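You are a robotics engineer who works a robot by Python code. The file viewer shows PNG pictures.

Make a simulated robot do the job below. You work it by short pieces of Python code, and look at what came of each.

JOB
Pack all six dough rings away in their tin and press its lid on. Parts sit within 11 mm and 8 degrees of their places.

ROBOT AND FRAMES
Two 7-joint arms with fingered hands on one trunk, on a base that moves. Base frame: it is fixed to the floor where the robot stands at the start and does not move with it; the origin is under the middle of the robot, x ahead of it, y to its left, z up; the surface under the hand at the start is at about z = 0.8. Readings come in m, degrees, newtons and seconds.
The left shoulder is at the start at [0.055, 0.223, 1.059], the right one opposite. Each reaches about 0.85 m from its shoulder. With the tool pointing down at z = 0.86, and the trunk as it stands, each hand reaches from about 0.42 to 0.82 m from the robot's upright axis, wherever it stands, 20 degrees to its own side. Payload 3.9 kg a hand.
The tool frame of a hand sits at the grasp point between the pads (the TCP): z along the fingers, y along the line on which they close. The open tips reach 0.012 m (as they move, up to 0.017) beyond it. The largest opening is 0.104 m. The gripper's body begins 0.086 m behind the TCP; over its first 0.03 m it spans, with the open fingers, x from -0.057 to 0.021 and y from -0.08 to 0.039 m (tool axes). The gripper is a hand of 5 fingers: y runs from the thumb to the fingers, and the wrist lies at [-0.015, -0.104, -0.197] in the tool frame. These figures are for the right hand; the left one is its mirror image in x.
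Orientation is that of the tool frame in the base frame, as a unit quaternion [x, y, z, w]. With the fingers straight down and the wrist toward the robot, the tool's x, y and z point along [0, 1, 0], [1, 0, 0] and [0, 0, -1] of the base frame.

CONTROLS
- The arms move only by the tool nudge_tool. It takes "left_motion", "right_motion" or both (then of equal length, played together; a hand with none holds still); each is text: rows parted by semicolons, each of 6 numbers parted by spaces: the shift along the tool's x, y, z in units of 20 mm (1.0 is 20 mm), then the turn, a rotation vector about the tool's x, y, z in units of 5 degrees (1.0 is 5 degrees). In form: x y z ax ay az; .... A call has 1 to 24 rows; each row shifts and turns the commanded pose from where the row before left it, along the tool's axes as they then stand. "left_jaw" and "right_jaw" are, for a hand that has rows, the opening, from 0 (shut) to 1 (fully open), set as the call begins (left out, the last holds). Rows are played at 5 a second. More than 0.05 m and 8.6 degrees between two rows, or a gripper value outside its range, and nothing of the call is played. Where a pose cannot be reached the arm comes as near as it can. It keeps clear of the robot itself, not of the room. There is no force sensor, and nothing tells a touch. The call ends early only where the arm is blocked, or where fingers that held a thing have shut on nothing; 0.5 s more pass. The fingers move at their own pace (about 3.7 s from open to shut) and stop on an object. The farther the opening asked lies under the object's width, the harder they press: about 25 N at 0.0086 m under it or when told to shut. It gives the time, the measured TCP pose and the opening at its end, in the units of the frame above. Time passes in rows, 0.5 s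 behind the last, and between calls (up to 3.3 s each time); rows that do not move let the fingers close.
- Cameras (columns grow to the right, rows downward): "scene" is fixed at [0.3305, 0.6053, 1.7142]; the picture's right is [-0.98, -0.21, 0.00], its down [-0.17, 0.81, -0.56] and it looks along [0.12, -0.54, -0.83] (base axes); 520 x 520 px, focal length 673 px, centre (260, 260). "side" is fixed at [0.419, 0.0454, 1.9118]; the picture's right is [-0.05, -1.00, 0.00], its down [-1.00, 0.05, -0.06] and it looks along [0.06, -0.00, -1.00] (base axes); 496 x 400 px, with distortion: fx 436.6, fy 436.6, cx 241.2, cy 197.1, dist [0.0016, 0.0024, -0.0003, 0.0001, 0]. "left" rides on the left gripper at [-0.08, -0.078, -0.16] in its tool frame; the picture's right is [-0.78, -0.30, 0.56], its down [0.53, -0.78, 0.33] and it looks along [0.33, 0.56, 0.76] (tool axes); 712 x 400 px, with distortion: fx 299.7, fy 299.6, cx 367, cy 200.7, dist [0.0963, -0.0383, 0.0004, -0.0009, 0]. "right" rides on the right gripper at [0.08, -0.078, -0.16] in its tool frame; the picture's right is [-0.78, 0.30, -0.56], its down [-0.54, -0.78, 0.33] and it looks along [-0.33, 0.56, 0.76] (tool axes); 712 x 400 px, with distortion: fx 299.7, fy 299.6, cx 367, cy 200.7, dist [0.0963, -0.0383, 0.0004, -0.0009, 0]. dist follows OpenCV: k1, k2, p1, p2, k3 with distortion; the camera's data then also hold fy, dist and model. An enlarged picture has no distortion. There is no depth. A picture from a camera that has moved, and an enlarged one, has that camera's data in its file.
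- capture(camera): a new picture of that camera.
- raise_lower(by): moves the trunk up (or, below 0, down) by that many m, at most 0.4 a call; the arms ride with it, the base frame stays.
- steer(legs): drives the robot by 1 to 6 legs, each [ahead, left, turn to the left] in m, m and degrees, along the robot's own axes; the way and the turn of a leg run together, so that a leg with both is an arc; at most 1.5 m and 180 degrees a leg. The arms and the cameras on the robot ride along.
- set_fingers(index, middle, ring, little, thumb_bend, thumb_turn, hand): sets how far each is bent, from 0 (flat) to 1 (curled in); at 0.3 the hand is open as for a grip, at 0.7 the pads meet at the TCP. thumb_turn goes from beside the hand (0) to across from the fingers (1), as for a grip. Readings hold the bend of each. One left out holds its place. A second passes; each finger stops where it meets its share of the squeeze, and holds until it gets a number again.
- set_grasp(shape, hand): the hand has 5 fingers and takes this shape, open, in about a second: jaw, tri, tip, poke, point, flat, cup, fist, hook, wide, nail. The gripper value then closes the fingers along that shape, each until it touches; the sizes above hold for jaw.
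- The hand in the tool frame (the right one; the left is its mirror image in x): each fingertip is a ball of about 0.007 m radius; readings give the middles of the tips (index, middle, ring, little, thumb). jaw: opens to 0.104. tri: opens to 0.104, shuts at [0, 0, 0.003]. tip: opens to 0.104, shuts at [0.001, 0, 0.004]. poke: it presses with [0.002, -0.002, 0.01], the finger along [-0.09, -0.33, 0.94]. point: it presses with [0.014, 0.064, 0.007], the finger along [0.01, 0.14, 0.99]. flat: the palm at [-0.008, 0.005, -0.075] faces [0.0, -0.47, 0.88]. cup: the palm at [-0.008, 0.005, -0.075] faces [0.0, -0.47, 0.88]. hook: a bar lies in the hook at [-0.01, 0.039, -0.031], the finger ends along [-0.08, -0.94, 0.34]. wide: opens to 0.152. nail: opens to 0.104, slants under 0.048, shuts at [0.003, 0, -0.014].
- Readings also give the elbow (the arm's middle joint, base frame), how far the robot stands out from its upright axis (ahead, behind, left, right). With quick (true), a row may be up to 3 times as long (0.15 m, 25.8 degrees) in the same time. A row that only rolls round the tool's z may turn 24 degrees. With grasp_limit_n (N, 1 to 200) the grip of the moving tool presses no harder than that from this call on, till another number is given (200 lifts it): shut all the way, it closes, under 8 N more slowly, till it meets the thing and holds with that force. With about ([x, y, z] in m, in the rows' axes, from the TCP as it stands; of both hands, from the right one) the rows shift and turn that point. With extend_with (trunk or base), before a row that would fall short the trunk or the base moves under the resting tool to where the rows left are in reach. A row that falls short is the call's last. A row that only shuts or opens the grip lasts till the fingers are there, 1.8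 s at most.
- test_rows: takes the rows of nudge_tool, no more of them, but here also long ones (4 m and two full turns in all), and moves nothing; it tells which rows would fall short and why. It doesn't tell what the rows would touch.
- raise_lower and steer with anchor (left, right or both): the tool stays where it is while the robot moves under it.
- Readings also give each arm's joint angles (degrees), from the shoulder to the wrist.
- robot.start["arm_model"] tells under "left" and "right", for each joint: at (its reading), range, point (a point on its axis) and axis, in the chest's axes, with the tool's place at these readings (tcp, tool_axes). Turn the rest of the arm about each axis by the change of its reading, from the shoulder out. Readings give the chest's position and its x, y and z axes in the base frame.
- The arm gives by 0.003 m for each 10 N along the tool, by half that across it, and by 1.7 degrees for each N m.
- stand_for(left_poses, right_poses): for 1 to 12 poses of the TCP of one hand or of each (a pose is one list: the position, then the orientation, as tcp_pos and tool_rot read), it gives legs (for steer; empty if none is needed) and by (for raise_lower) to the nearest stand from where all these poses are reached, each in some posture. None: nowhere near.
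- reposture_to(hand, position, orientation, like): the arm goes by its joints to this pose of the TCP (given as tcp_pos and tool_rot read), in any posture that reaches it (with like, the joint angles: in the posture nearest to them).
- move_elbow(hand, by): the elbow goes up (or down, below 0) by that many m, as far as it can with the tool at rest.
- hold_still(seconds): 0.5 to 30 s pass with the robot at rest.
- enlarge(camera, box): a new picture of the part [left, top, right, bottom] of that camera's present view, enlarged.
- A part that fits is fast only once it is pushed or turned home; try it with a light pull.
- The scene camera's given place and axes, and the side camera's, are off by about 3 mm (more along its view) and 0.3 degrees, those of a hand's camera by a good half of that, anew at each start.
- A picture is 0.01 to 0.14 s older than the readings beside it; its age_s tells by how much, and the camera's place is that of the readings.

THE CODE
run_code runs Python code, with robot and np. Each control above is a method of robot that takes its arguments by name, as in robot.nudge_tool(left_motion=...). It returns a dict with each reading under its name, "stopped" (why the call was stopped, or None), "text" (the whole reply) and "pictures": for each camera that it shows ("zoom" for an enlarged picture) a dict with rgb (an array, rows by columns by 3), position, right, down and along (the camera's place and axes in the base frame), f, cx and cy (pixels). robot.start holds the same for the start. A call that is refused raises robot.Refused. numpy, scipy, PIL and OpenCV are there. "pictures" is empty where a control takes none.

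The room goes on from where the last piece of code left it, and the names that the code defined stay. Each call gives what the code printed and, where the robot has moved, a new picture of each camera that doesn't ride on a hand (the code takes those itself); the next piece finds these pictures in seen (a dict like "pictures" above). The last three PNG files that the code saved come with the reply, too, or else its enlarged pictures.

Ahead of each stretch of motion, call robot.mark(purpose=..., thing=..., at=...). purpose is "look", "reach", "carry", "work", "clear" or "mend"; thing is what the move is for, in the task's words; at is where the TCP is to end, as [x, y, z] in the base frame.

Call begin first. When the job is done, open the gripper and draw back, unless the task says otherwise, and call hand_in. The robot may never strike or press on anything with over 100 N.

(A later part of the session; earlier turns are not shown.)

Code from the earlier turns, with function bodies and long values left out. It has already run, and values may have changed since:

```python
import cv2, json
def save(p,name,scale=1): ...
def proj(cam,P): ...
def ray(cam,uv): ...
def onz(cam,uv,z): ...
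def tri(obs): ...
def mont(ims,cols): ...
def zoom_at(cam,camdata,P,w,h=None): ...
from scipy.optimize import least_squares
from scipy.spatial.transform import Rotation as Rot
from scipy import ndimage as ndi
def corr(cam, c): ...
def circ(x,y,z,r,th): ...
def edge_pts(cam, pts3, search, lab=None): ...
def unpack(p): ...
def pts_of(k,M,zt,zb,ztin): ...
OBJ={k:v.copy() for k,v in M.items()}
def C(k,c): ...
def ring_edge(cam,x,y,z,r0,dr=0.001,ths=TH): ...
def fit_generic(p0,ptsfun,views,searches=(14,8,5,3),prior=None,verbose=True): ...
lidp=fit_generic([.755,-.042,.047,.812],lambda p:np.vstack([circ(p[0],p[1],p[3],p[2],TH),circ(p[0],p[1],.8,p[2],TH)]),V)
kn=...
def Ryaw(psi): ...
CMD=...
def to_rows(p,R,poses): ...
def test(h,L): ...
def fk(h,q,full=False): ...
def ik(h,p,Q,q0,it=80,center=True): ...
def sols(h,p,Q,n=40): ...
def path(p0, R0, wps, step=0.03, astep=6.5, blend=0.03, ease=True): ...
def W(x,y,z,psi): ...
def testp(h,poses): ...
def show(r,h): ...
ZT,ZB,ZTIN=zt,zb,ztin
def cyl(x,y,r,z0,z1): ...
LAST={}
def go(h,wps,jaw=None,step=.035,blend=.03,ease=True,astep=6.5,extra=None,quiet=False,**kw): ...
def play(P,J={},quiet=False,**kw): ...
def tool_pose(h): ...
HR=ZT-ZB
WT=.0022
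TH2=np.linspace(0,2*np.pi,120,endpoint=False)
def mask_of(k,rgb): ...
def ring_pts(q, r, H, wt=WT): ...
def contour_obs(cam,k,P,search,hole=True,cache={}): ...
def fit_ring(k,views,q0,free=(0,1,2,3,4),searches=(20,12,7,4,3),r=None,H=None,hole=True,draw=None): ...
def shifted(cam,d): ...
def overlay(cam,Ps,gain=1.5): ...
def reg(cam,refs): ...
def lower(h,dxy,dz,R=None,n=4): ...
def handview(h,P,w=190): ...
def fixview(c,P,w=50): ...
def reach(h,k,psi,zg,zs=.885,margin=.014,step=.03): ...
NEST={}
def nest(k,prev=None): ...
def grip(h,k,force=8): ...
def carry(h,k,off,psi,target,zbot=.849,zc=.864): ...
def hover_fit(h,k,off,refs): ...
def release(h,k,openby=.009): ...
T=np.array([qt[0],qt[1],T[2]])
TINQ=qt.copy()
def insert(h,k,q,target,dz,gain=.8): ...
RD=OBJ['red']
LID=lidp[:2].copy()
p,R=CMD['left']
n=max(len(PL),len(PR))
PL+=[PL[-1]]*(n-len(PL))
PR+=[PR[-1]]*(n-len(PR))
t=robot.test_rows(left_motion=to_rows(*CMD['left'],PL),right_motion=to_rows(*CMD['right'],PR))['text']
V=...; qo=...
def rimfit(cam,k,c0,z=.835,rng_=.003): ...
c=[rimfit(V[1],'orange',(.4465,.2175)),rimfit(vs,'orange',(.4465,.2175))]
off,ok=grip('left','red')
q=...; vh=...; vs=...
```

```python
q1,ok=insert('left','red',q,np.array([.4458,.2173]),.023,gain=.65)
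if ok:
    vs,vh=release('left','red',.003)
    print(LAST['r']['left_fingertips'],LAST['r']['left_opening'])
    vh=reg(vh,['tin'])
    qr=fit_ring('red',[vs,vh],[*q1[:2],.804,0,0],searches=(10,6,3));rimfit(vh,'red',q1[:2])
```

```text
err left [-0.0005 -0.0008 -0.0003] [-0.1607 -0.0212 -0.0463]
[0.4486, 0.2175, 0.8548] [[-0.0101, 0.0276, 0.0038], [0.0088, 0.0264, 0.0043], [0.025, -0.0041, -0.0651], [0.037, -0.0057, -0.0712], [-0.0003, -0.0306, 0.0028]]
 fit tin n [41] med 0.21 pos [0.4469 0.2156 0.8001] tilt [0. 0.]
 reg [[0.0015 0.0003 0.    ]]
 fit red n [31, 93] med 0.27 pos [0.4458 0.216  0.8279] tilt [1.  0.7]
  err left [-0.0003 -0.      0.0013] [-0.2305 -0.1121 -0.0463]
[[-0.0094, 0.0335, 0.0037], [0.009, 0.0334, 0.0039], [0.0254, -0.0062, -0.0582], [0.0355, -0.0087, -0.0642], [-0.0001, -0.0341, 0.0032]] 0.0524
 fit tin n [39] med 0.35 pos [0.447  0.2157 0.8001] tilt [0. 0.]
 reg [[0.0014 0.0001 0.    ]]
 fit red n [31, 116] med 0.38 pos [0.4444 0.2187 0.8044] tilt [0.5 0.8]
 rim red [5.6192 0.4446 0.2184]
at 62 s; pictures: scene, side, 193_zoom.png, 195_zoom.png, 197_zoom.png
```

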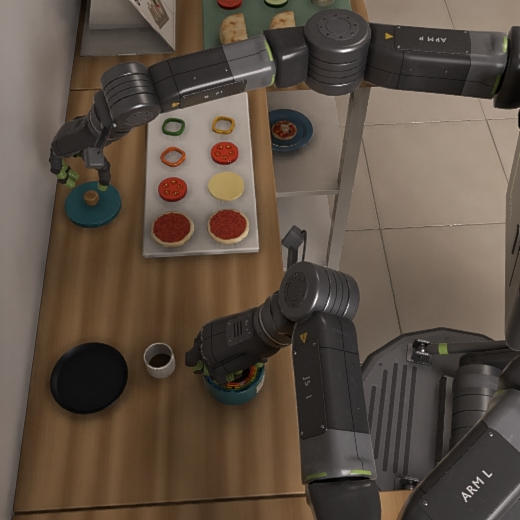

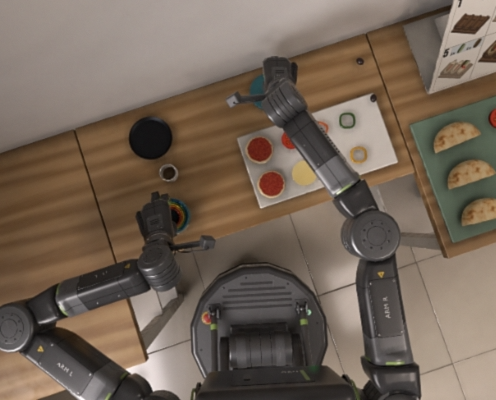

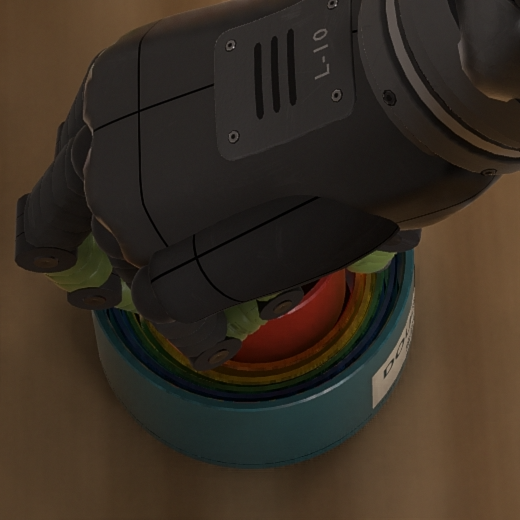

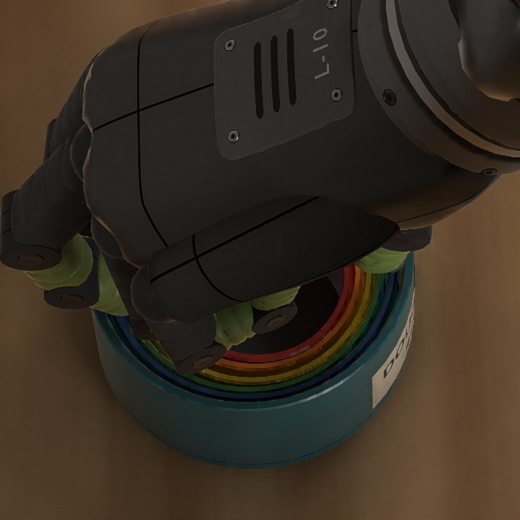

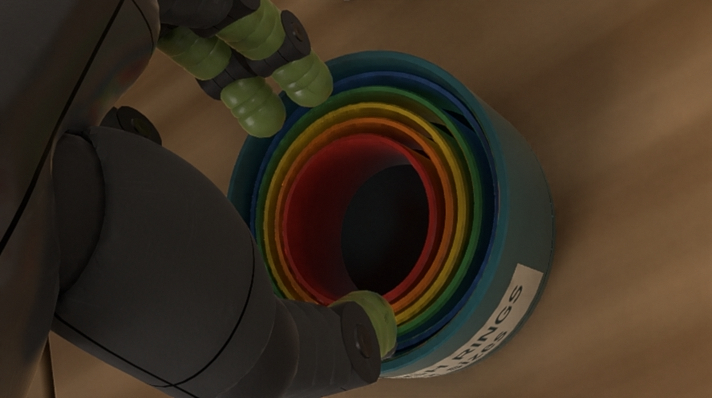

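```python
NEST['red']=np.array([.4445,.2185,.8041,0,0])
q=reach('left','white',15,.8295,zs=.878,margin=.0105,step=.025)
vsd=fixview('side',[*T[:2],.83],41);rimfit(vsd,'red',NEST['red'][:2])
```

```text
t 64.6 stopped None
  tcp_pos [0.56, 0.2209, 0.8272]
  tool_rot [0.609, 0.793, -0.001, 0.001]
  opening 0.0524
  bend [0.5, 0.5, 0.95, 0.96, 0.5, 1.0]
  fingertips [[-0.0094, 0.0335, 0.0037], [0.009, 0.0334, 0.0039], [0.0256, -0.0079, -0.0559], [0.0354, -0.0078, -0.0624], [-0.0001, -0.0341, 0.0032]]
  joint angles [85.6, 48.9, -78.8, 108.9, 46.4, -83.3, 74.8]
  elbow [0.2797, 0.4552, 1.0107]
  chest [0.0186, 0.0015, 1.064] [-0.0013, -0.0008, 0.0]
  err left [ 0.0024  0.0005 -0.0023] [-0.1607 -0.0212 -0.0463]
 fit white n [119] med 0.24 pos [0.5562 0.2191 0.8001] tilt [0. 0.]
ring top in tool [-0.0007 -0.0042 -0.0038]
 rim red [1.047  0.4453 0.2177]
at 65 s; pictures: scene, side, 201_zoom.png, 202_zoom.png
```

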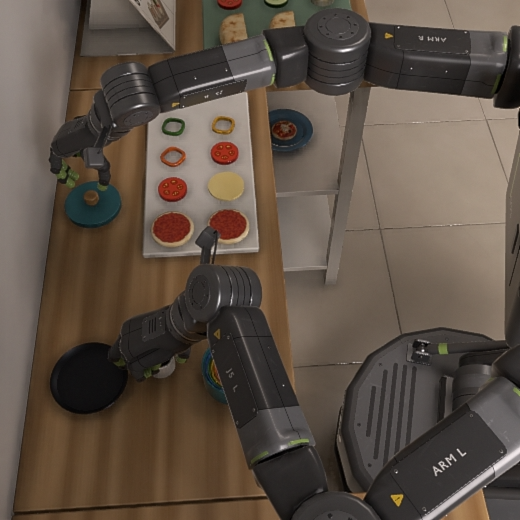

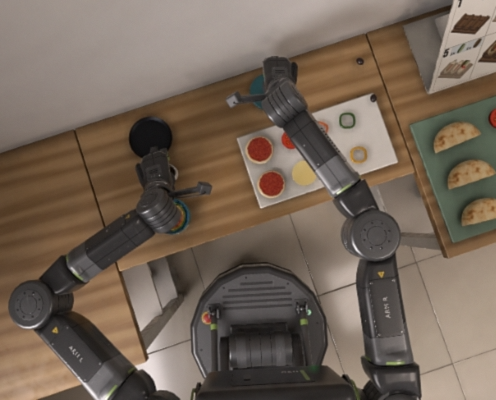

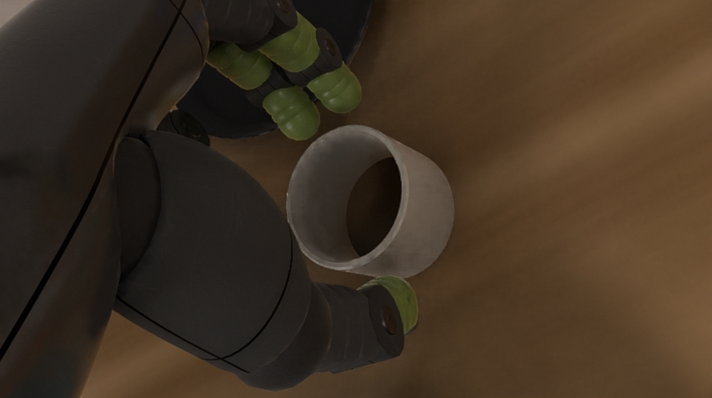

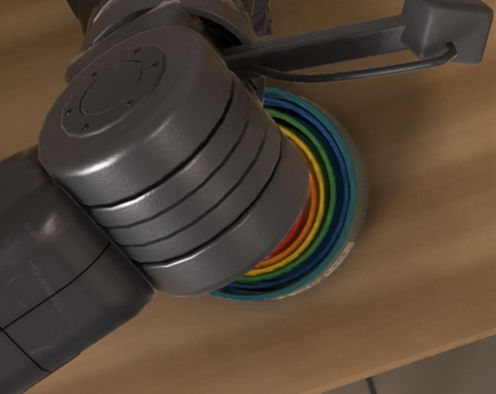

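```python
WH=OBJ['white'];p,R=CMD['left'];p2=p+R@[-.0004,-.002,-.0005]
r=play({'left':[(p2,R),(p2,R)]},{'left':0},grasp_limit_n=8)
v=handview('left',[*WH[:2],.82],150)
q=fit_ring('white',[v],[*WH[:2],ZB,0,0],(0,1,3,4));tp,tR=tool_pose('left');off=tR.T@(q[:3]-tp);print(off)
if .030<r['left_opening']<.040 and np.abs(q[3:]).max()<.06:
    r=carry('left','white',off,15,NEST['red'][:2],zc=.861)
    tp,tR=tool_pose('left');b=tp+tR@off
    vh=handview('left',[*T[:2],.86],170);vs=fixview('scene',[*T[:2],.84],50)
    vh=reg(vh,['tin'])
    for V_ in([vh],[vs,vh]): q=fit_ring('white',V_,[*b,0,0])
    rimfit(vh,'red',NEST['red'][:2]);rimfit(vs,'red',NEST['red'][:2])
    save(mont([overlay(v,[ring_pts(q,WH[2],HR),ring_pts(NEST['red'],RD[2],HR)[240:360]],1.2) for v in(vh,vs)],2),'o.png')
```

```text
t 65.4 stopped None
  tcp_pos [0.5575, 0.2205, 0.8291]
  tool_rot [0.609, 0.793, -0.001, 0.002]
  opening 0.0356
  bend [0.56, 0.57, 0.95, 0.96, 0.55, 1.0]
  fingertips [[-0.0088, 0.0239, 0.0038], [0.0088, 0.0242, 0.0039], [0.0256, -0.0079, -0.0559], [0.0354, -0.0078, -0.0624], [0.0, -0.0278, 0.0031]]
  joint angles [85.5, 49.0, -78.8, 109.6, 46.3, -83.7, 75.2]
  elbow [0.2797, 0.4552, 1.0107]
  chest [0.0185, 0.0015, 1.064] [-0.0013, -0.0008, 0.0]
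  err left [ 0.0017  0.001  -0.0009] [-0.2305 -0.1121 -0.0463]
 fit white n [90] med 0.23 pos [0.5543 0.2205 0.8001] tilt [0.3 0.4]
[ 0.001  -0.0031  0.029 ]
t 67.5 stopped None
  tcp_pos [0.4473, 0.2202, 0.8792]
  tool_rot [0.609, 0.793, -0.001, 0.002]
  opening 0.0343
  bend [0.57, 0.58, 1.0, 1.0, 0.56, 1.0]
  fingertips [[-0.0088, 0.0239, 0.0038], [0.0078, 0.0225, 0.0042], [0.0254, -0.0046, -0.0665], [0.0367, -0.0063, -0.0705], [-0.0001, -0.0267, 0.0028]]
  joint angles [88.1, 57.8, -74.1, 133.6, 53.0, -96.9, 84.7]
  elbow [0.2409, 0.4916, 1.0304]
  chest [0.0168, 0.0015, 1.0666] [-0.0013, -0.0008, 0.0]
  err left [-0.0004  0.0018  0.0012] [-0.2305 -0.1121 -0.0463]
 fit tin n [47] med 1.57 pos [0.4479 0.2186 0.8001] tilt [0. 0.]
 reg [[ 0.0004 -0.0027  0.    ]]
 fit white n [131] med 0.16 pos [0.4448 0.2165 0.8499] tilt [0.6 0.9]
 fit white n [37, 140] med 0.30 pos [0.4461 0.2189 0.8471] tilt [2.2 0.3]
 rim red [5.1075 0.4441 0.2155]
 rim red [3.3899 0.4451 0.2183]
at 67 s; pictures: scene, side, o.png
```

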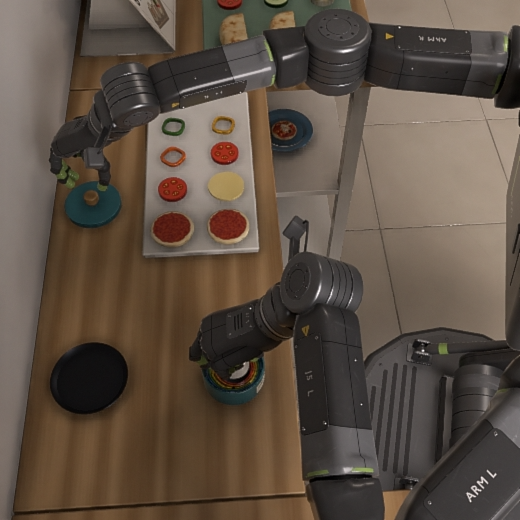

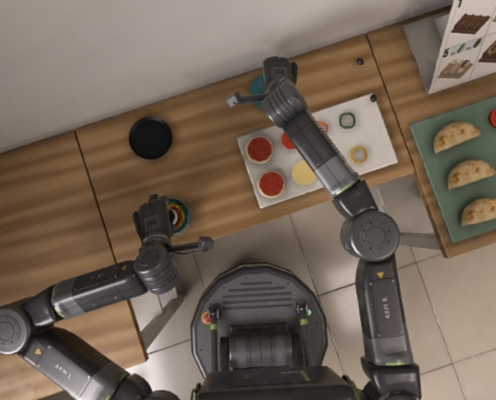

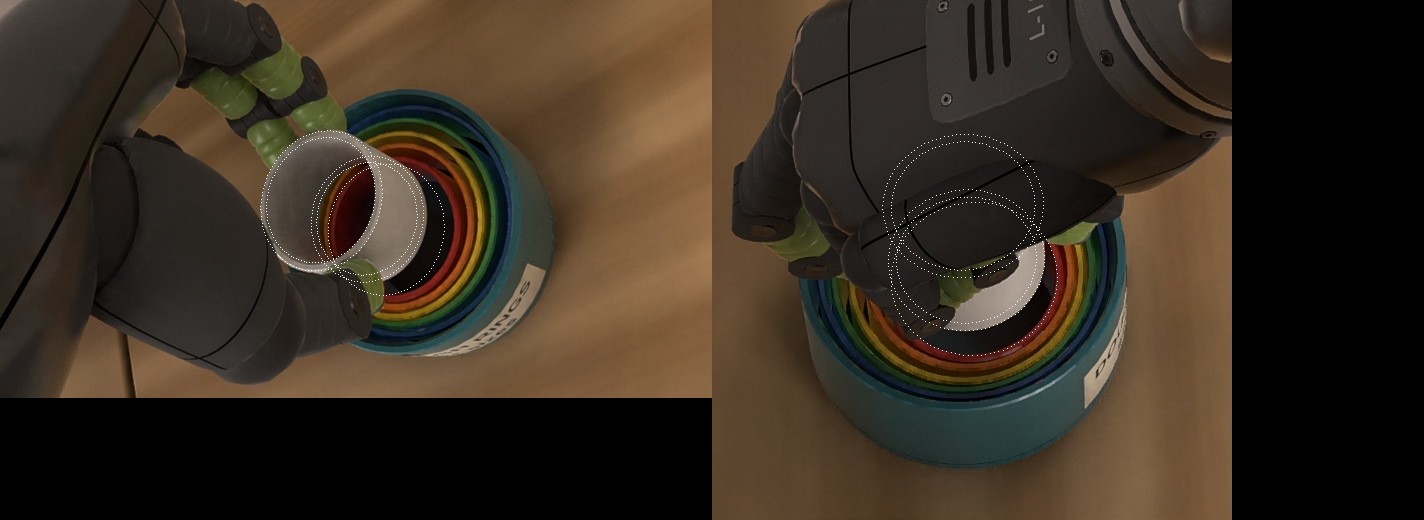

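```python
vh0=shifted(vh,np.array([-.0004,.0027,0]))
d=[]
for k in('red','orange','yellow'):
    a=rimfit(vs,k,NEST[k][:2],rng_=.002);b_=rimfit(vh0,k,NEST[k][:2]);d.append(a-b_)
print(np.array(d))
vh=shifted(vh0,np.r_[np.median(d,0),0])
for V_ in([vh],[vs,vh]): q=fit_ring('white',V_,[*b,0,0])
save(mont([overlay(v,[ring_pts(q,WH[2],HR),ring_pts(NEST['red'],RD[2],HR)[240:360],ring_pts(TINQ,T[2],ZTIN-ZB)[:240]],1.2) for v in(vh,vs)],2),'o.png')
```

```text
rim red [3.3899 0.4451 0.2183]
 rim red [5.3536 0.4437 0.2179]
 rim orange [3.8829 0.4459 0.2174]
 rim orange [5.934  0.4449 0.2168]
 rim yellow [4.607  0.4467 0.2176]
 rim yellow [5.5136 0.4455 0.2168]
[[0.0014 0.0004]
 [0.001  0.0006]
 [0.0012 0.0008]]
 fit white n [131] med 0.15 pos [0.4456 0.2198 0.8499] tilt [0.6 0.9]
 fit white n [38, 131] med 0.23 pos [0.4458 0.2198 0.8497] tilt [0.5 0.7]
at 67 s; pictures: o.png
```

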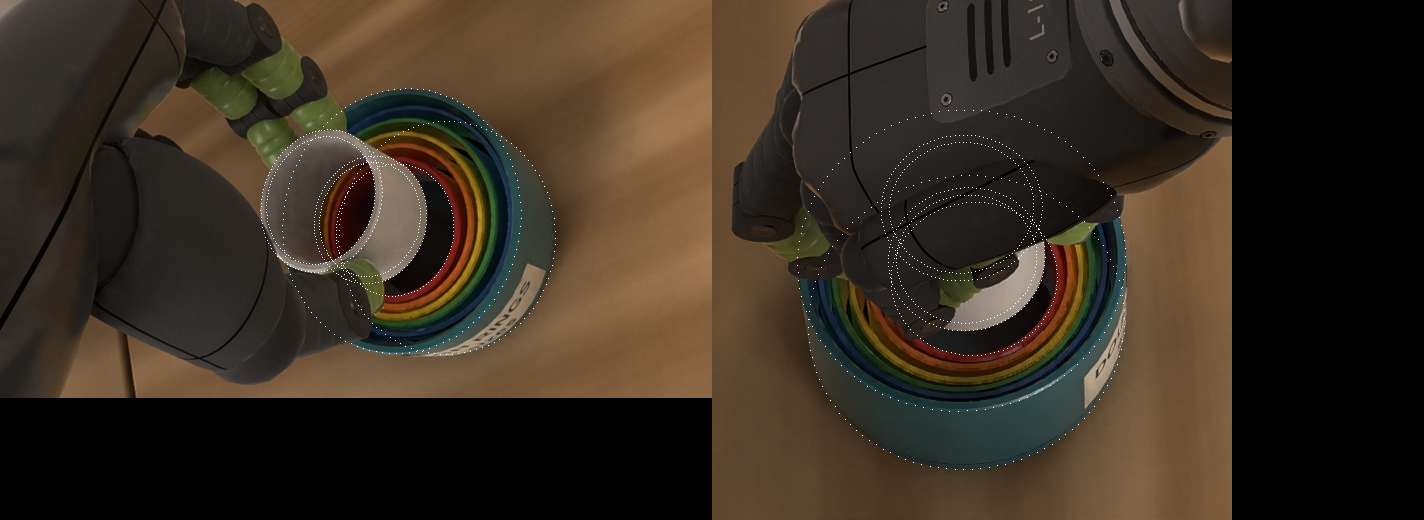

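```python
r=lower('left',(-.0006,-.0006),.0245);print(r['left_tcp_pos'],r['left_fingertips'])
vh=handview('left',[*T[:2],.845],150);vs=fixview('scene',[*T[:2],.84],50)
d=np.array([.4467,.2176])-rimfit(vh,'yellow',(.4467,.2176));vh=shifted(vh,np.r_[d,0])
q1=fit_ring('white',[vh],[.4451,.2183,.825,q[3],q[4]],searches=(10,6,3))
if q1[2]<.8315 and np.abs(q1[3:]).max()<.05:
    vs,vh=release('left','white',.003)
    print(LAST['r']['left_fingertips'],LAST['r']['left_opening'])
```

```text
err left [ 0.0009  0.0006 -0.0006] [-0.2305 -0.1121 -0.0463]
[0.448, 0.2184, 0.8529] [[-0.0088, 0.0239, 0.0038], [0.0078, 0.0225, 0.0042], [0.0254, -0.0046, -0.0665], [0.0367, -0.0063, -0.0705], [-0.0001, -0.0267, 0.0028]]
 rim yellow [4.3424 0.4457 0.2164]
 fit white n [93] med 0.20 pos [0.4463 0.2187 0.8257] tilt [0.9 1.1]
  err left [ 0.0008  0.0004 -0.0005] [-0.2305 -0.1121 -0.0463]
[[-0.0096, 0.0296, 0.0045], [0.0087, 0.029, 0.0039], [0.0253, -0.0075, -0.0585], [0.0363, -0.0095, -0.0632], [-0.0003, -0.0307, 0.003]] 0.0442
at 70 s; pictures: scene, side, 215_zoom.png, 217_zoom.png, 219_zoom.png
```

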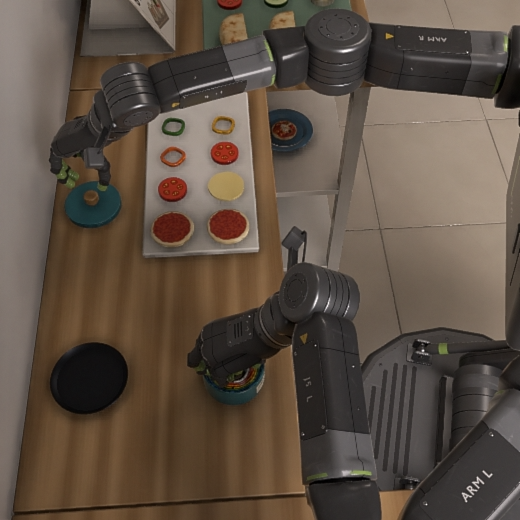

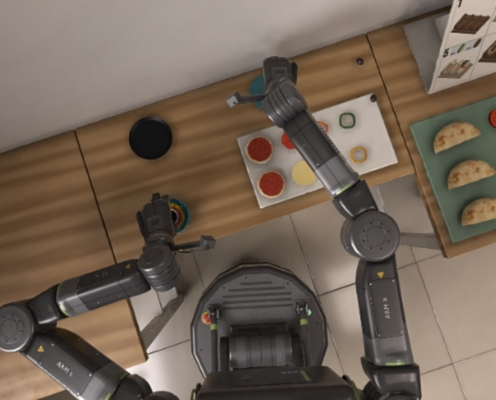

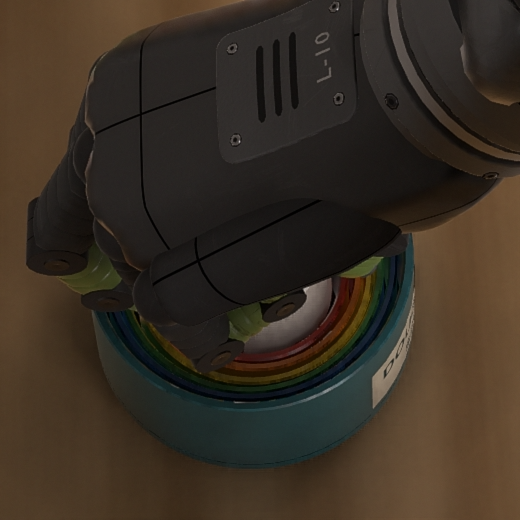

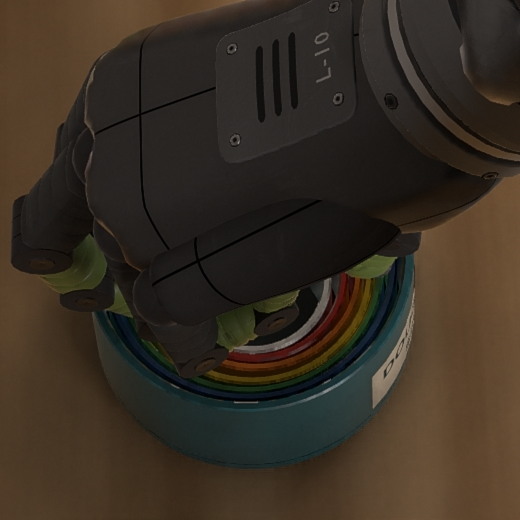

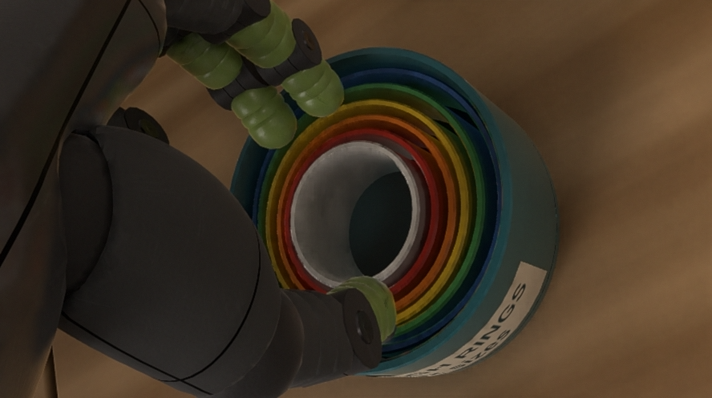

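```python
v=handview('right',[*LID,.82],150);tp,tR=tool_pose('right');print(tp,CMD['right'][0])
kq=fit_generic([*LID,0],lambda p:cyl(p[0],p[1],kn[2],kn[4]+p[2],kn[3]+p[2]),[v],(10,6,3));print(kq)
OBJ['lid']=np.array([*LID,lidp[2]]);HL=.0097
lq=fit_ring('lid',[v],[*LID,ZB,0,0],(0,1,2),H=HL,hole=False)
print('knob in tool',tR.T@(np.array([*lq[:2],lq[2]+.023])-tp))
p,R=CMD['left']
PL=path(p,R,[(p+[0,0,.06],R),W(.44,.435,.99,-15)],step=.03,blend=.035);testp('left',PL)
```

```text
[ 0.7543 -0.0443  0.8641] [ 0.7535 -0.0424  0.862 ]
n 74 med 0.2156268594789612
[ 0.755  -0.0433 -0.0003]
 fit lid n [94] med 0.21 pos [ 0.7549 -0.043   0.8   ] tilt [0. 0.]
knob in tool [0.0012 0.0006 0.0411]
12 every row is in reach
at 70 s; pictures: scene, side, 222_zoom.png
```

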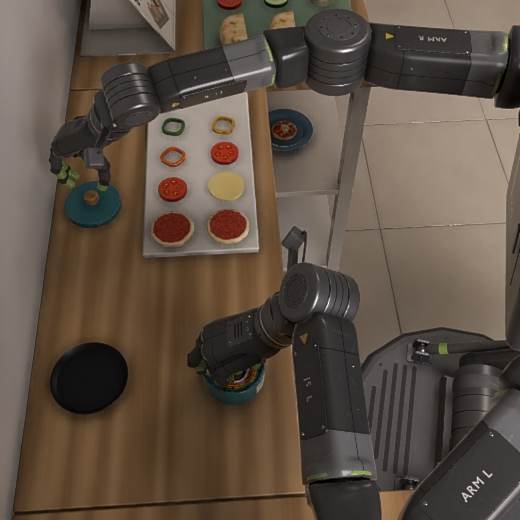

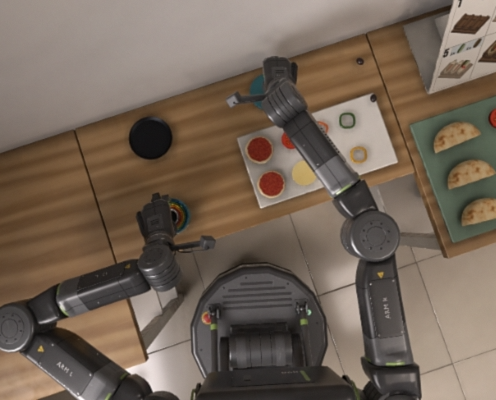

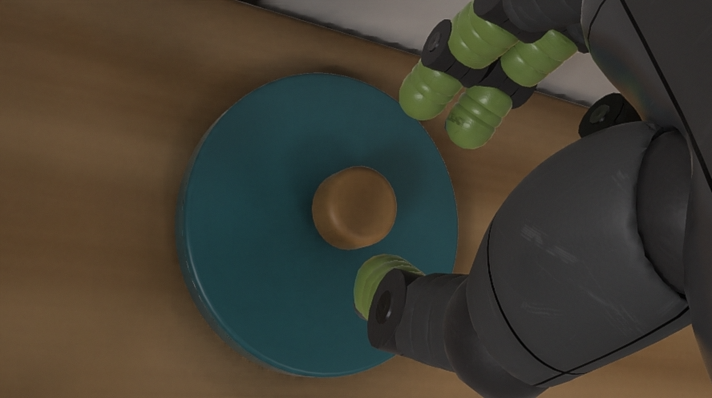

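```python
robot.mark(purpose='reach',thing='lid, by its knob (left hand draws back)',at=[.756,-.0427,.827])
PR=path(*CMD['right'],[W(.756,-.0427,.827,-3)],step=.007)
r=play({'left':PL,'right':PR},{'left':.104})
V,qt=nest('white')
for k in('blue','green','yellow','orange','red','white'):
    c0=NEST.get(k,NEST['red'])[:2];a=rimfit(V[0],k,c0);b_=rimfit(V[1],k,c0)
v=handview('right',[*LID,.82],170);tp,tR=tool_pose('right')
lq=fit_ring('lid',[v],[*LID,ZB,0,0],(0,1),H=HL,hole=False);kt=tR.T@(np.array([*lq[:2],lq[2]+.023])-tp)
print('knob in tool',kt)
```

```text
t 73.2 stopped None
  tcp_pos [0.4402, 0.4356, 0.9898]
  tool_rot [0.794, 0.608, -0.003, 0.0]
  opening 0.1015
  bend [0.3, 0.3, 0.95, 0.97, 0.3, 0.97]
  fingertips [[-0.0088, 0.0582, 0.003], [0.0085, 0.0588, 0.0038], [0.0246, -0.0074, -0.0567], [0.0361, -0.0089, -0.0622], [0.0001, -0.0591, 0.0021]]
  joint angles [92.2, 89.6, -58.8, 107.8, 95.1, -76.5, 4.4]
  elbow [0.0737, 0.5496, 1.0676]
  chest [0.0173, 0.0025, 1.0653] [-0.0013, -0.0008, 0.0]
  err left [ 0.0002  0.0006 -0.0002] [-0.2093  0.2727 -0.1143]
t 73.2 stopped None
  tcp_pos [0.7557, -0.0427, 0.8291]
  tool_rot [0.725, 0.689, 0.0, -0.001]
  opening 0.0378
  bend [0.55, 0.55, 0.95, 0.96, 0.55, 1.0]
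  fingertips [[0.0081, 0.0264, 0.0039], [-0.0089, 0.0258, 0.0041], [-0.0251, -0.0071, -0.0547], [-0.037, -0.008, -0.0619], [-0.0005, -0.0276, 0.0036]]
  joint angles [96.0, -1.5, -90.9, 29.8, -114.2, 57.4, -138.1]
  elbow [0.3818, -0.198, 1.0409]
  chest [0.0173, 0.0025, 1.0653] [-0.0013, -0.0008, 0.0]
  err right [-0.0003  0.      0.0021] [0.0831 0.0789 0.0832]
 fit tin n [93, 85] med 0.24 pos [0.4484 0.2158 0.8001] tilt [0. 0.]
 rim blue [7.523  0.4482 0.215 ]
 rim blue [7.3838 0.4484 0.2148]
 rim green [9.1161 0.4481 0.2166]
 rim green [9.0139 0.4481 0.2166]
 rim yellow [10.98    0.4467  0.2174]
 rim yellow [10.5921  0.4467  0.2176]
 rim orange [9.7049 0.4461 0.2174]
 rim orange [9.4951 0.4461 0.2174]
 rim red [9.2455 0.4459 0.2183]
 rim red [8.8267 0.4459 0.2183]
 rim white [10.998   0.4463  0.2199]
 rim white [10.8095  0.4463  0.2201]
 fit lid n [87] med 0.48 pos [ 0.755  -0.0443  0.8001] tilt [0. 0.]
knob in tool [-0.0016 -0.0006  0.006 ]
at 73 s; pictures: scene, side, 226_zoom.png, 227_zoom.png, 229_zoom.png
```

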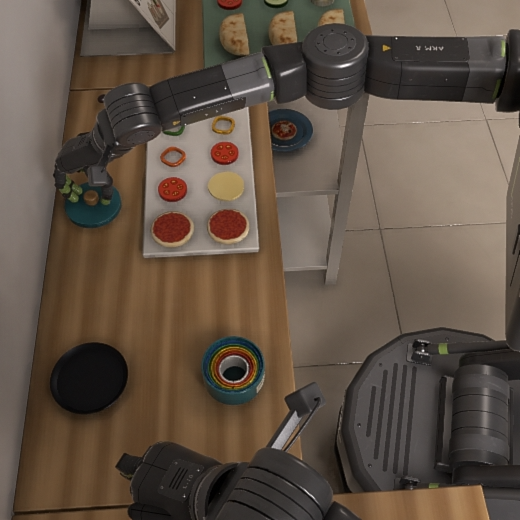

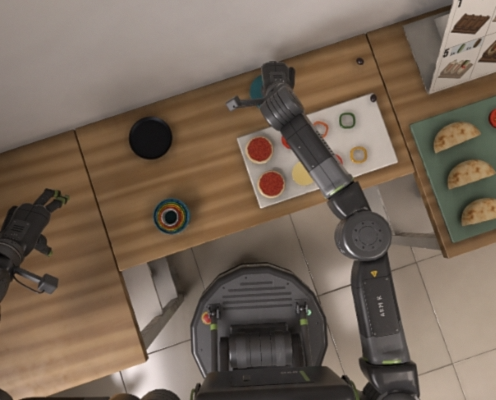

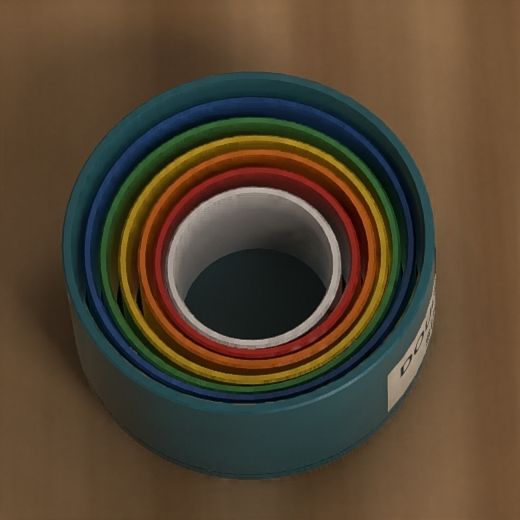

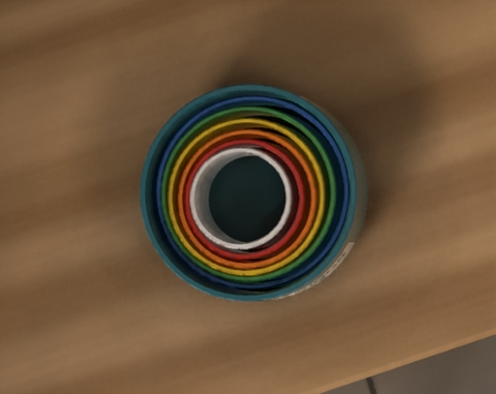

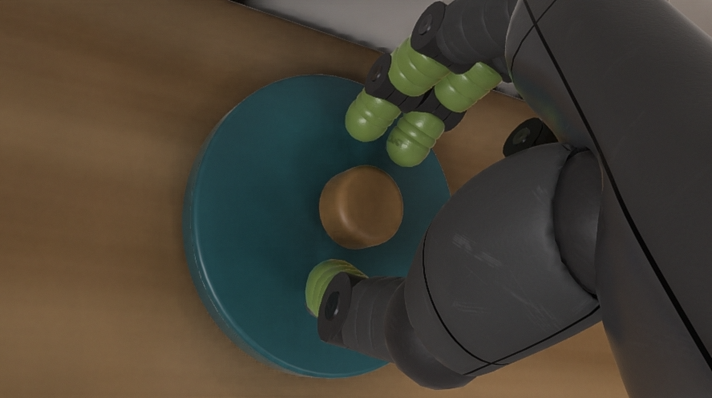

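```python
TINQ=qt.copy()
lq=fit_ring('lid',[v],[*LID,ZB,0,0],(0,1,2),H=HL,hole=False);kt=tR.T@(np.array([*lq[:2],lq[2]+.023])-tp);print(kt)
p,R=CMD['right'];p2=p+R@[kt[0]*.7,0,float(np.clip(kt[2]-.0038,0,.002))*.7]
r=play({'right':[(p2,R)]*4},{'right':0},grasp_limit_n=20)
v=handview('right',[*LID,.82],170);tp,tR=tool_pose('right')
vs=fixview('scene',[*LID,.82],44)
lq=fit_ring('lid',[v],[*LID,ZB,0,0],(0,1,2,3,4),H=HL,hole=False)
lq=fit_ring('lid',[v],[*LID,ZB,0,0],(0,1,2),H=HL,hole=False);off=tR.T@(lq[:3]-tp);print(off)
fit_ring('lid',[vs],[*LID,ZB,0,0],(0,1,3,4),H=HL,hole=False)
```

```text
fit lid n [84] med 0.21 pos [ 0.7548 -0.0441  0.8009] tilt [0. 0.]
[-0.0015 -0.0009  0.0052]
t 74.4 stopped None
  tcp_pos [0.7554, -0.0424, 0.8261]
  tool_rot [0.725, 0.688, -0.001, -0.001]
  opening 0.0158
  bend [0.65, 0.65, 0.95, 0.96, 0.63, 1.0]
  fingertips [[0.0083, 0.0131, 0.0041], [-0.0094, 0.0144, 0.004], [-0.0248, -0.0069, -0.0562], [-0.037, -0.008, -0.0619], [0.0, -0.0171, 0.0021]]
  joint angles [96.0, -1.1, -91.1, 30.5, -114.3, 57.4, -137.7]
  elbow [0.3817, -0.1997, 1.0419]
  chest [0.0173, 0.0025, 1.0652] [-0.0013, -0.0008, 0.0]
  err right [-0.0005  0.0013  0.0001] [0.0042 0.1621 0.0001]
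 fit lid n [82] med 0.06 pos [ 0.7537 -0.0429  0.7997] tilt [ 0.1 -0.3]
 fit lid n [81] med 0.23 pos [ 0.7536 -0.0428  0.7998] tilt [0. 0.]
[-0.0005 -0.0017  0.0263]
 fit lid n [82] med 0.23 pos [ 0.7541 -0.0423  0.8001] tilt [0.1 0. ]
at 74 s; pictures: scene, side, 233_zoom.png, 234_zoom.png
```

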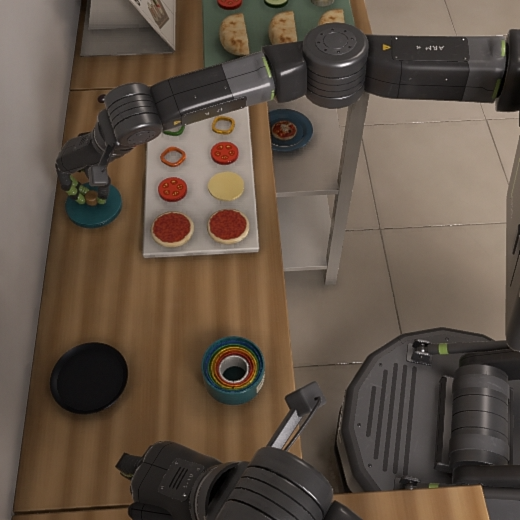

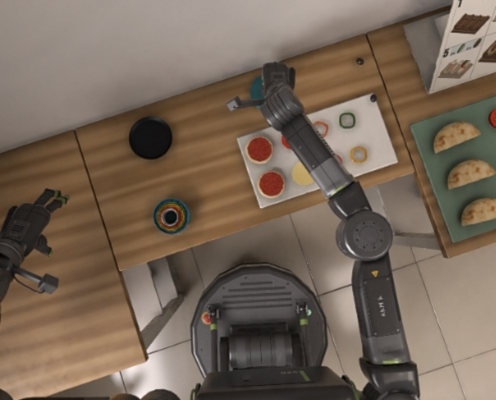

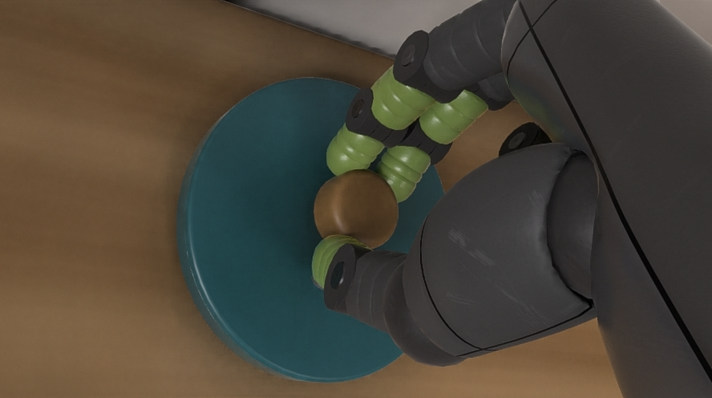

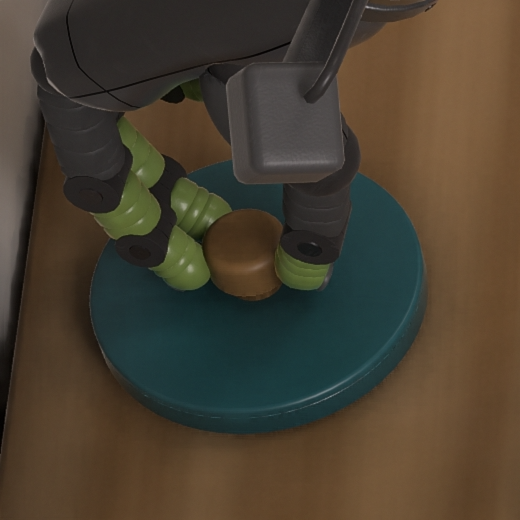

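```python
p,R=CMD['right'];R2=Ryaw(25);e=np.array([*TINQ[:2],.849])-R2@off
wp=[(np.array([p[0]-.008,p[1],.888]),R),(np.array([e[0],e[1],.890]),R2),(e,R2)]
testp('right',path(p,R,wp,step=.03,blend=[.025,.02]))
robot.mark(purpose='carry',thing='lid onto the tin',at=[float(e[0]),float(e[1]),.862])
r=go('right',wp,step=.03,blend=[.025,.02])
tp,tR=tool_pose('right');b=tp+tR@off;print(b)
vr=handview('right',[*T[:2],.85],190);vl=handview('left',[*T[:2],.84],110);vs=fixview('scene',[*T[:2],.84],50);vd=fixview('side',[*T[:2],.84],41)
save(mont([overlay(v,[ring_pts(np.array([*b,0,0]),lidp[2],HL)[:240],ring_pts(TINQ,T[2],ZTIN-ZB)[120:240]],1.5) for v in(vr,vs,vl,vd)],2),'o.png')
```

```text
18 every row is in reach
t 78.5 stopped None
  tcp_pos [0.4491, 0.2169, 0.8756]
  tool_rot [0.538, 0.843, -0.001, 0.003]
  opening 0.0137
  bend [0.65, 0.65, 1.0, 1.0, 0.63, 1.0]
  fingertips [[0.0083, 0.0131, 0.0041], [-0.009, 0.0135, 0.0028], [-0.0249, -0.0045, -0.0665], [-0.0373, -0.0066, -0.071], [0.0005, -0.0153, 0.003]]
  joint angles [102.9, -10.2, -90.9, 86.6, -122.1, 78.1, -103.9]
  elbow [0.3751, -0.1445, 1.0793]
  chest [0.0161, 0.0022, 1.0645] [-0.0013, -0.0008, 0.0]
  err right [-0.0006 -0.0001  0.0003] [-0.2813 -0.2284 -0.0918]
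[0.4479 0.2156 0.8493]
at 79 s; pictures: scene, side, o.png
```

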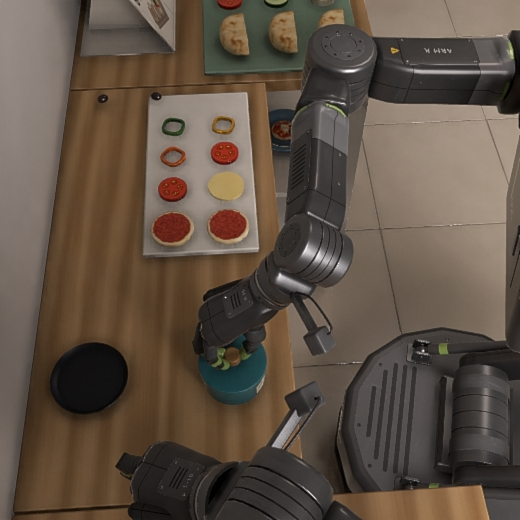

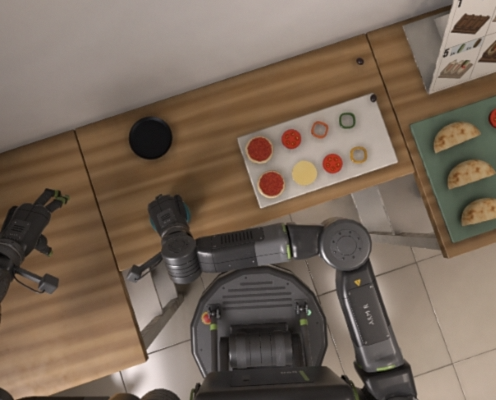

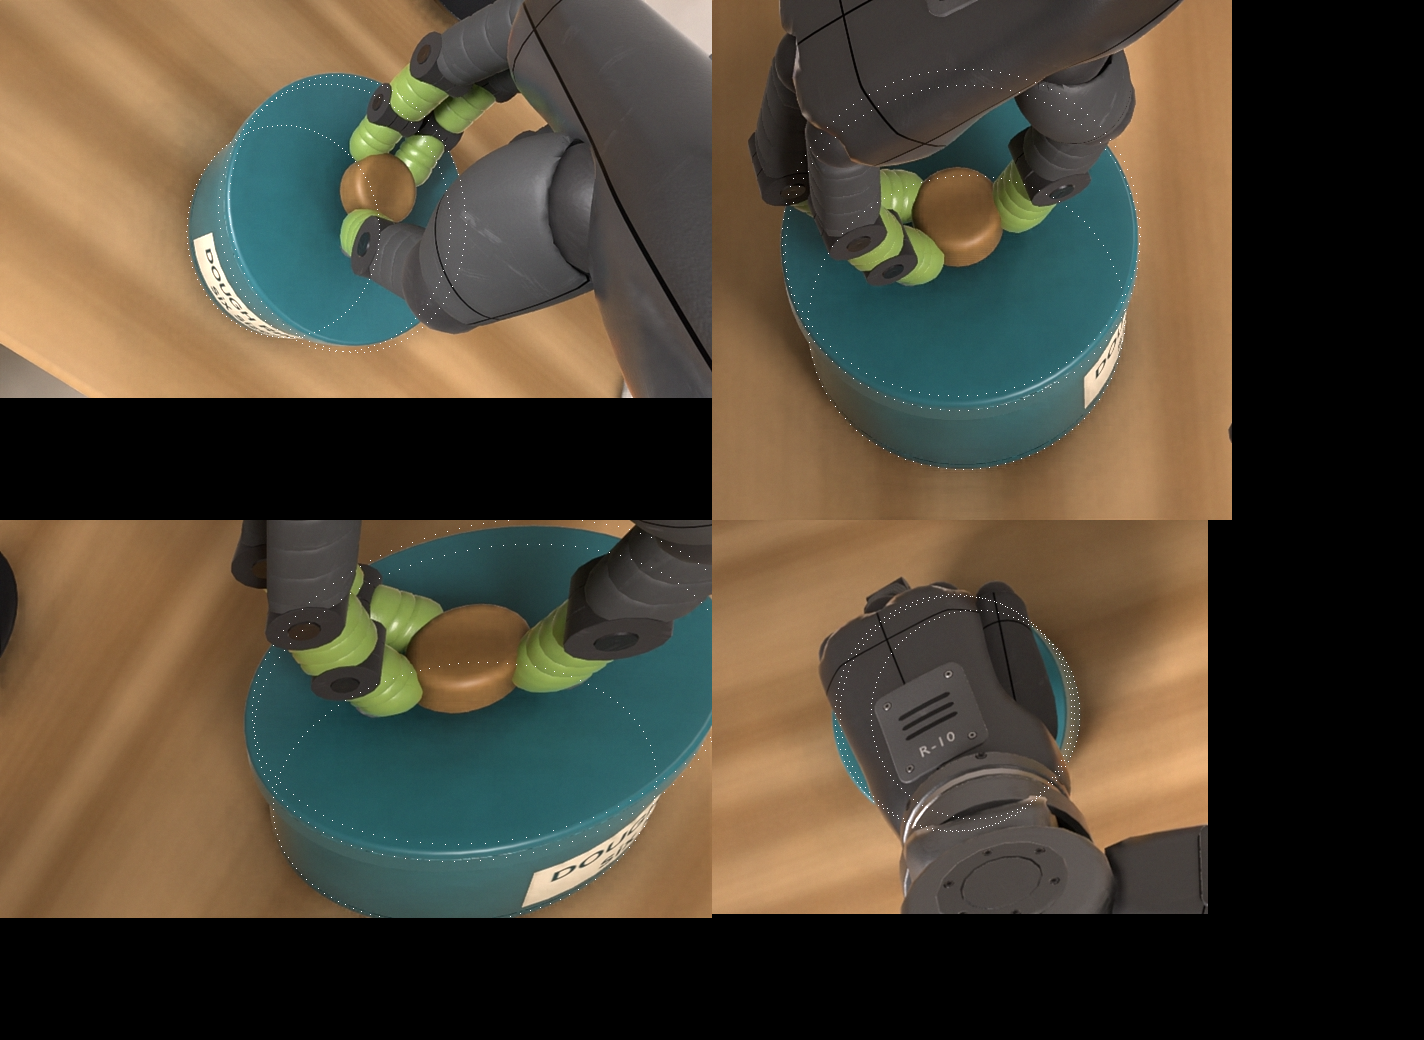

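```python
def regtin(cam,lidq):
    # register using only the tin's foot, outside the lid's outline
    d=np.zeros(2);r_=T[2]
    for s in(10,6,3):
        c=shifted(cam,np.r_[d,0]);P=ring_pts(TINQ,r_,ZTIN-ZB);i,t,n=contour_obs(c,'tin',P,s,False)
        uv=proj(c,ring_pts(lidq,lidp[2],HL)[:240]).astype(np.float32);hl=cv2.convexHull(uv)
        keep=np.array([ii>=120 and cv2.pointPolygonTest(hl,tuple(map(float,tt)),True)<-10 for ii,tt in zip(i,t)])
        i,t,n=i[keep],t[keep],n[keep]
        f=lambda x:np.r_[((proj(shifted(cam,np.r_[x,0]),P[i])-t)*n).sum(1),x/.004]
        d=least_squares(f,d,loss='cauchy',x_scale=1e-3).x
    print(' regtin',len(i),d,np.median(abs(f(d))));return shifted(cam,np.r_[d,0])
q=np.array([*b,0,0])
vs2=regtin(vs,q);vr2=regtin(vr,q)
vl=handview('left',[*T[:2],.832],125);vl2=regtin(vl,q)
for V_ in([vr2],[vs,vd],[vs,vd,vr2],[vs,vd,vr2,vl2]): q=fit_ring('lid',V_,[*b,0,0],H=HL,hole=False,searches=(14,9,6,4,3))
def knob_pts(q): return cyl(0,0,kn[2],kn[4]-.8,kn[3]-.8)@Rot.from_rotvec([q[3],q[4],0]).as_matrix().T+q[:3]
save(mont([overlay(v,[ring_pts(q,lidp[2],HL)[:240:2],knob_pts(q)[::2],ring_pts(TINQ,T[2],ZTIN-ZB)[120:240:2]],1.6) for v in(vr2,vs,vl2,vd)],2),'o.png',1.3)
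```

```text
regtin 29 [-0.      0.0001] 0.012115934513204099
 regtin 20 [-0.0006  0.0001] 0.0023543448953894258
 regtin 32 [ 0.0001 -0.0009] 0.03547158462202833
 fit lid n [70] med 0.45 pos [0.4475 0.2174 0.8467] tilt [-0.3 -5.4]
 fit lid n [45, 36] med 0.48 pos [0.4485 0.2174 0.8497] tilt [-6.  -7.3]
 fit lid n [43, 37, 62] med 0.29 pos [0.4482 0.2172 0.8479] tilt [-2.  -1.1]
 fit lid n [43, 37, 62, 57] med 0.40 pos [0.4482 0.2172 0.848 ] tilt [-2.  -1.1]
at 79 s; pictures: o.png
```

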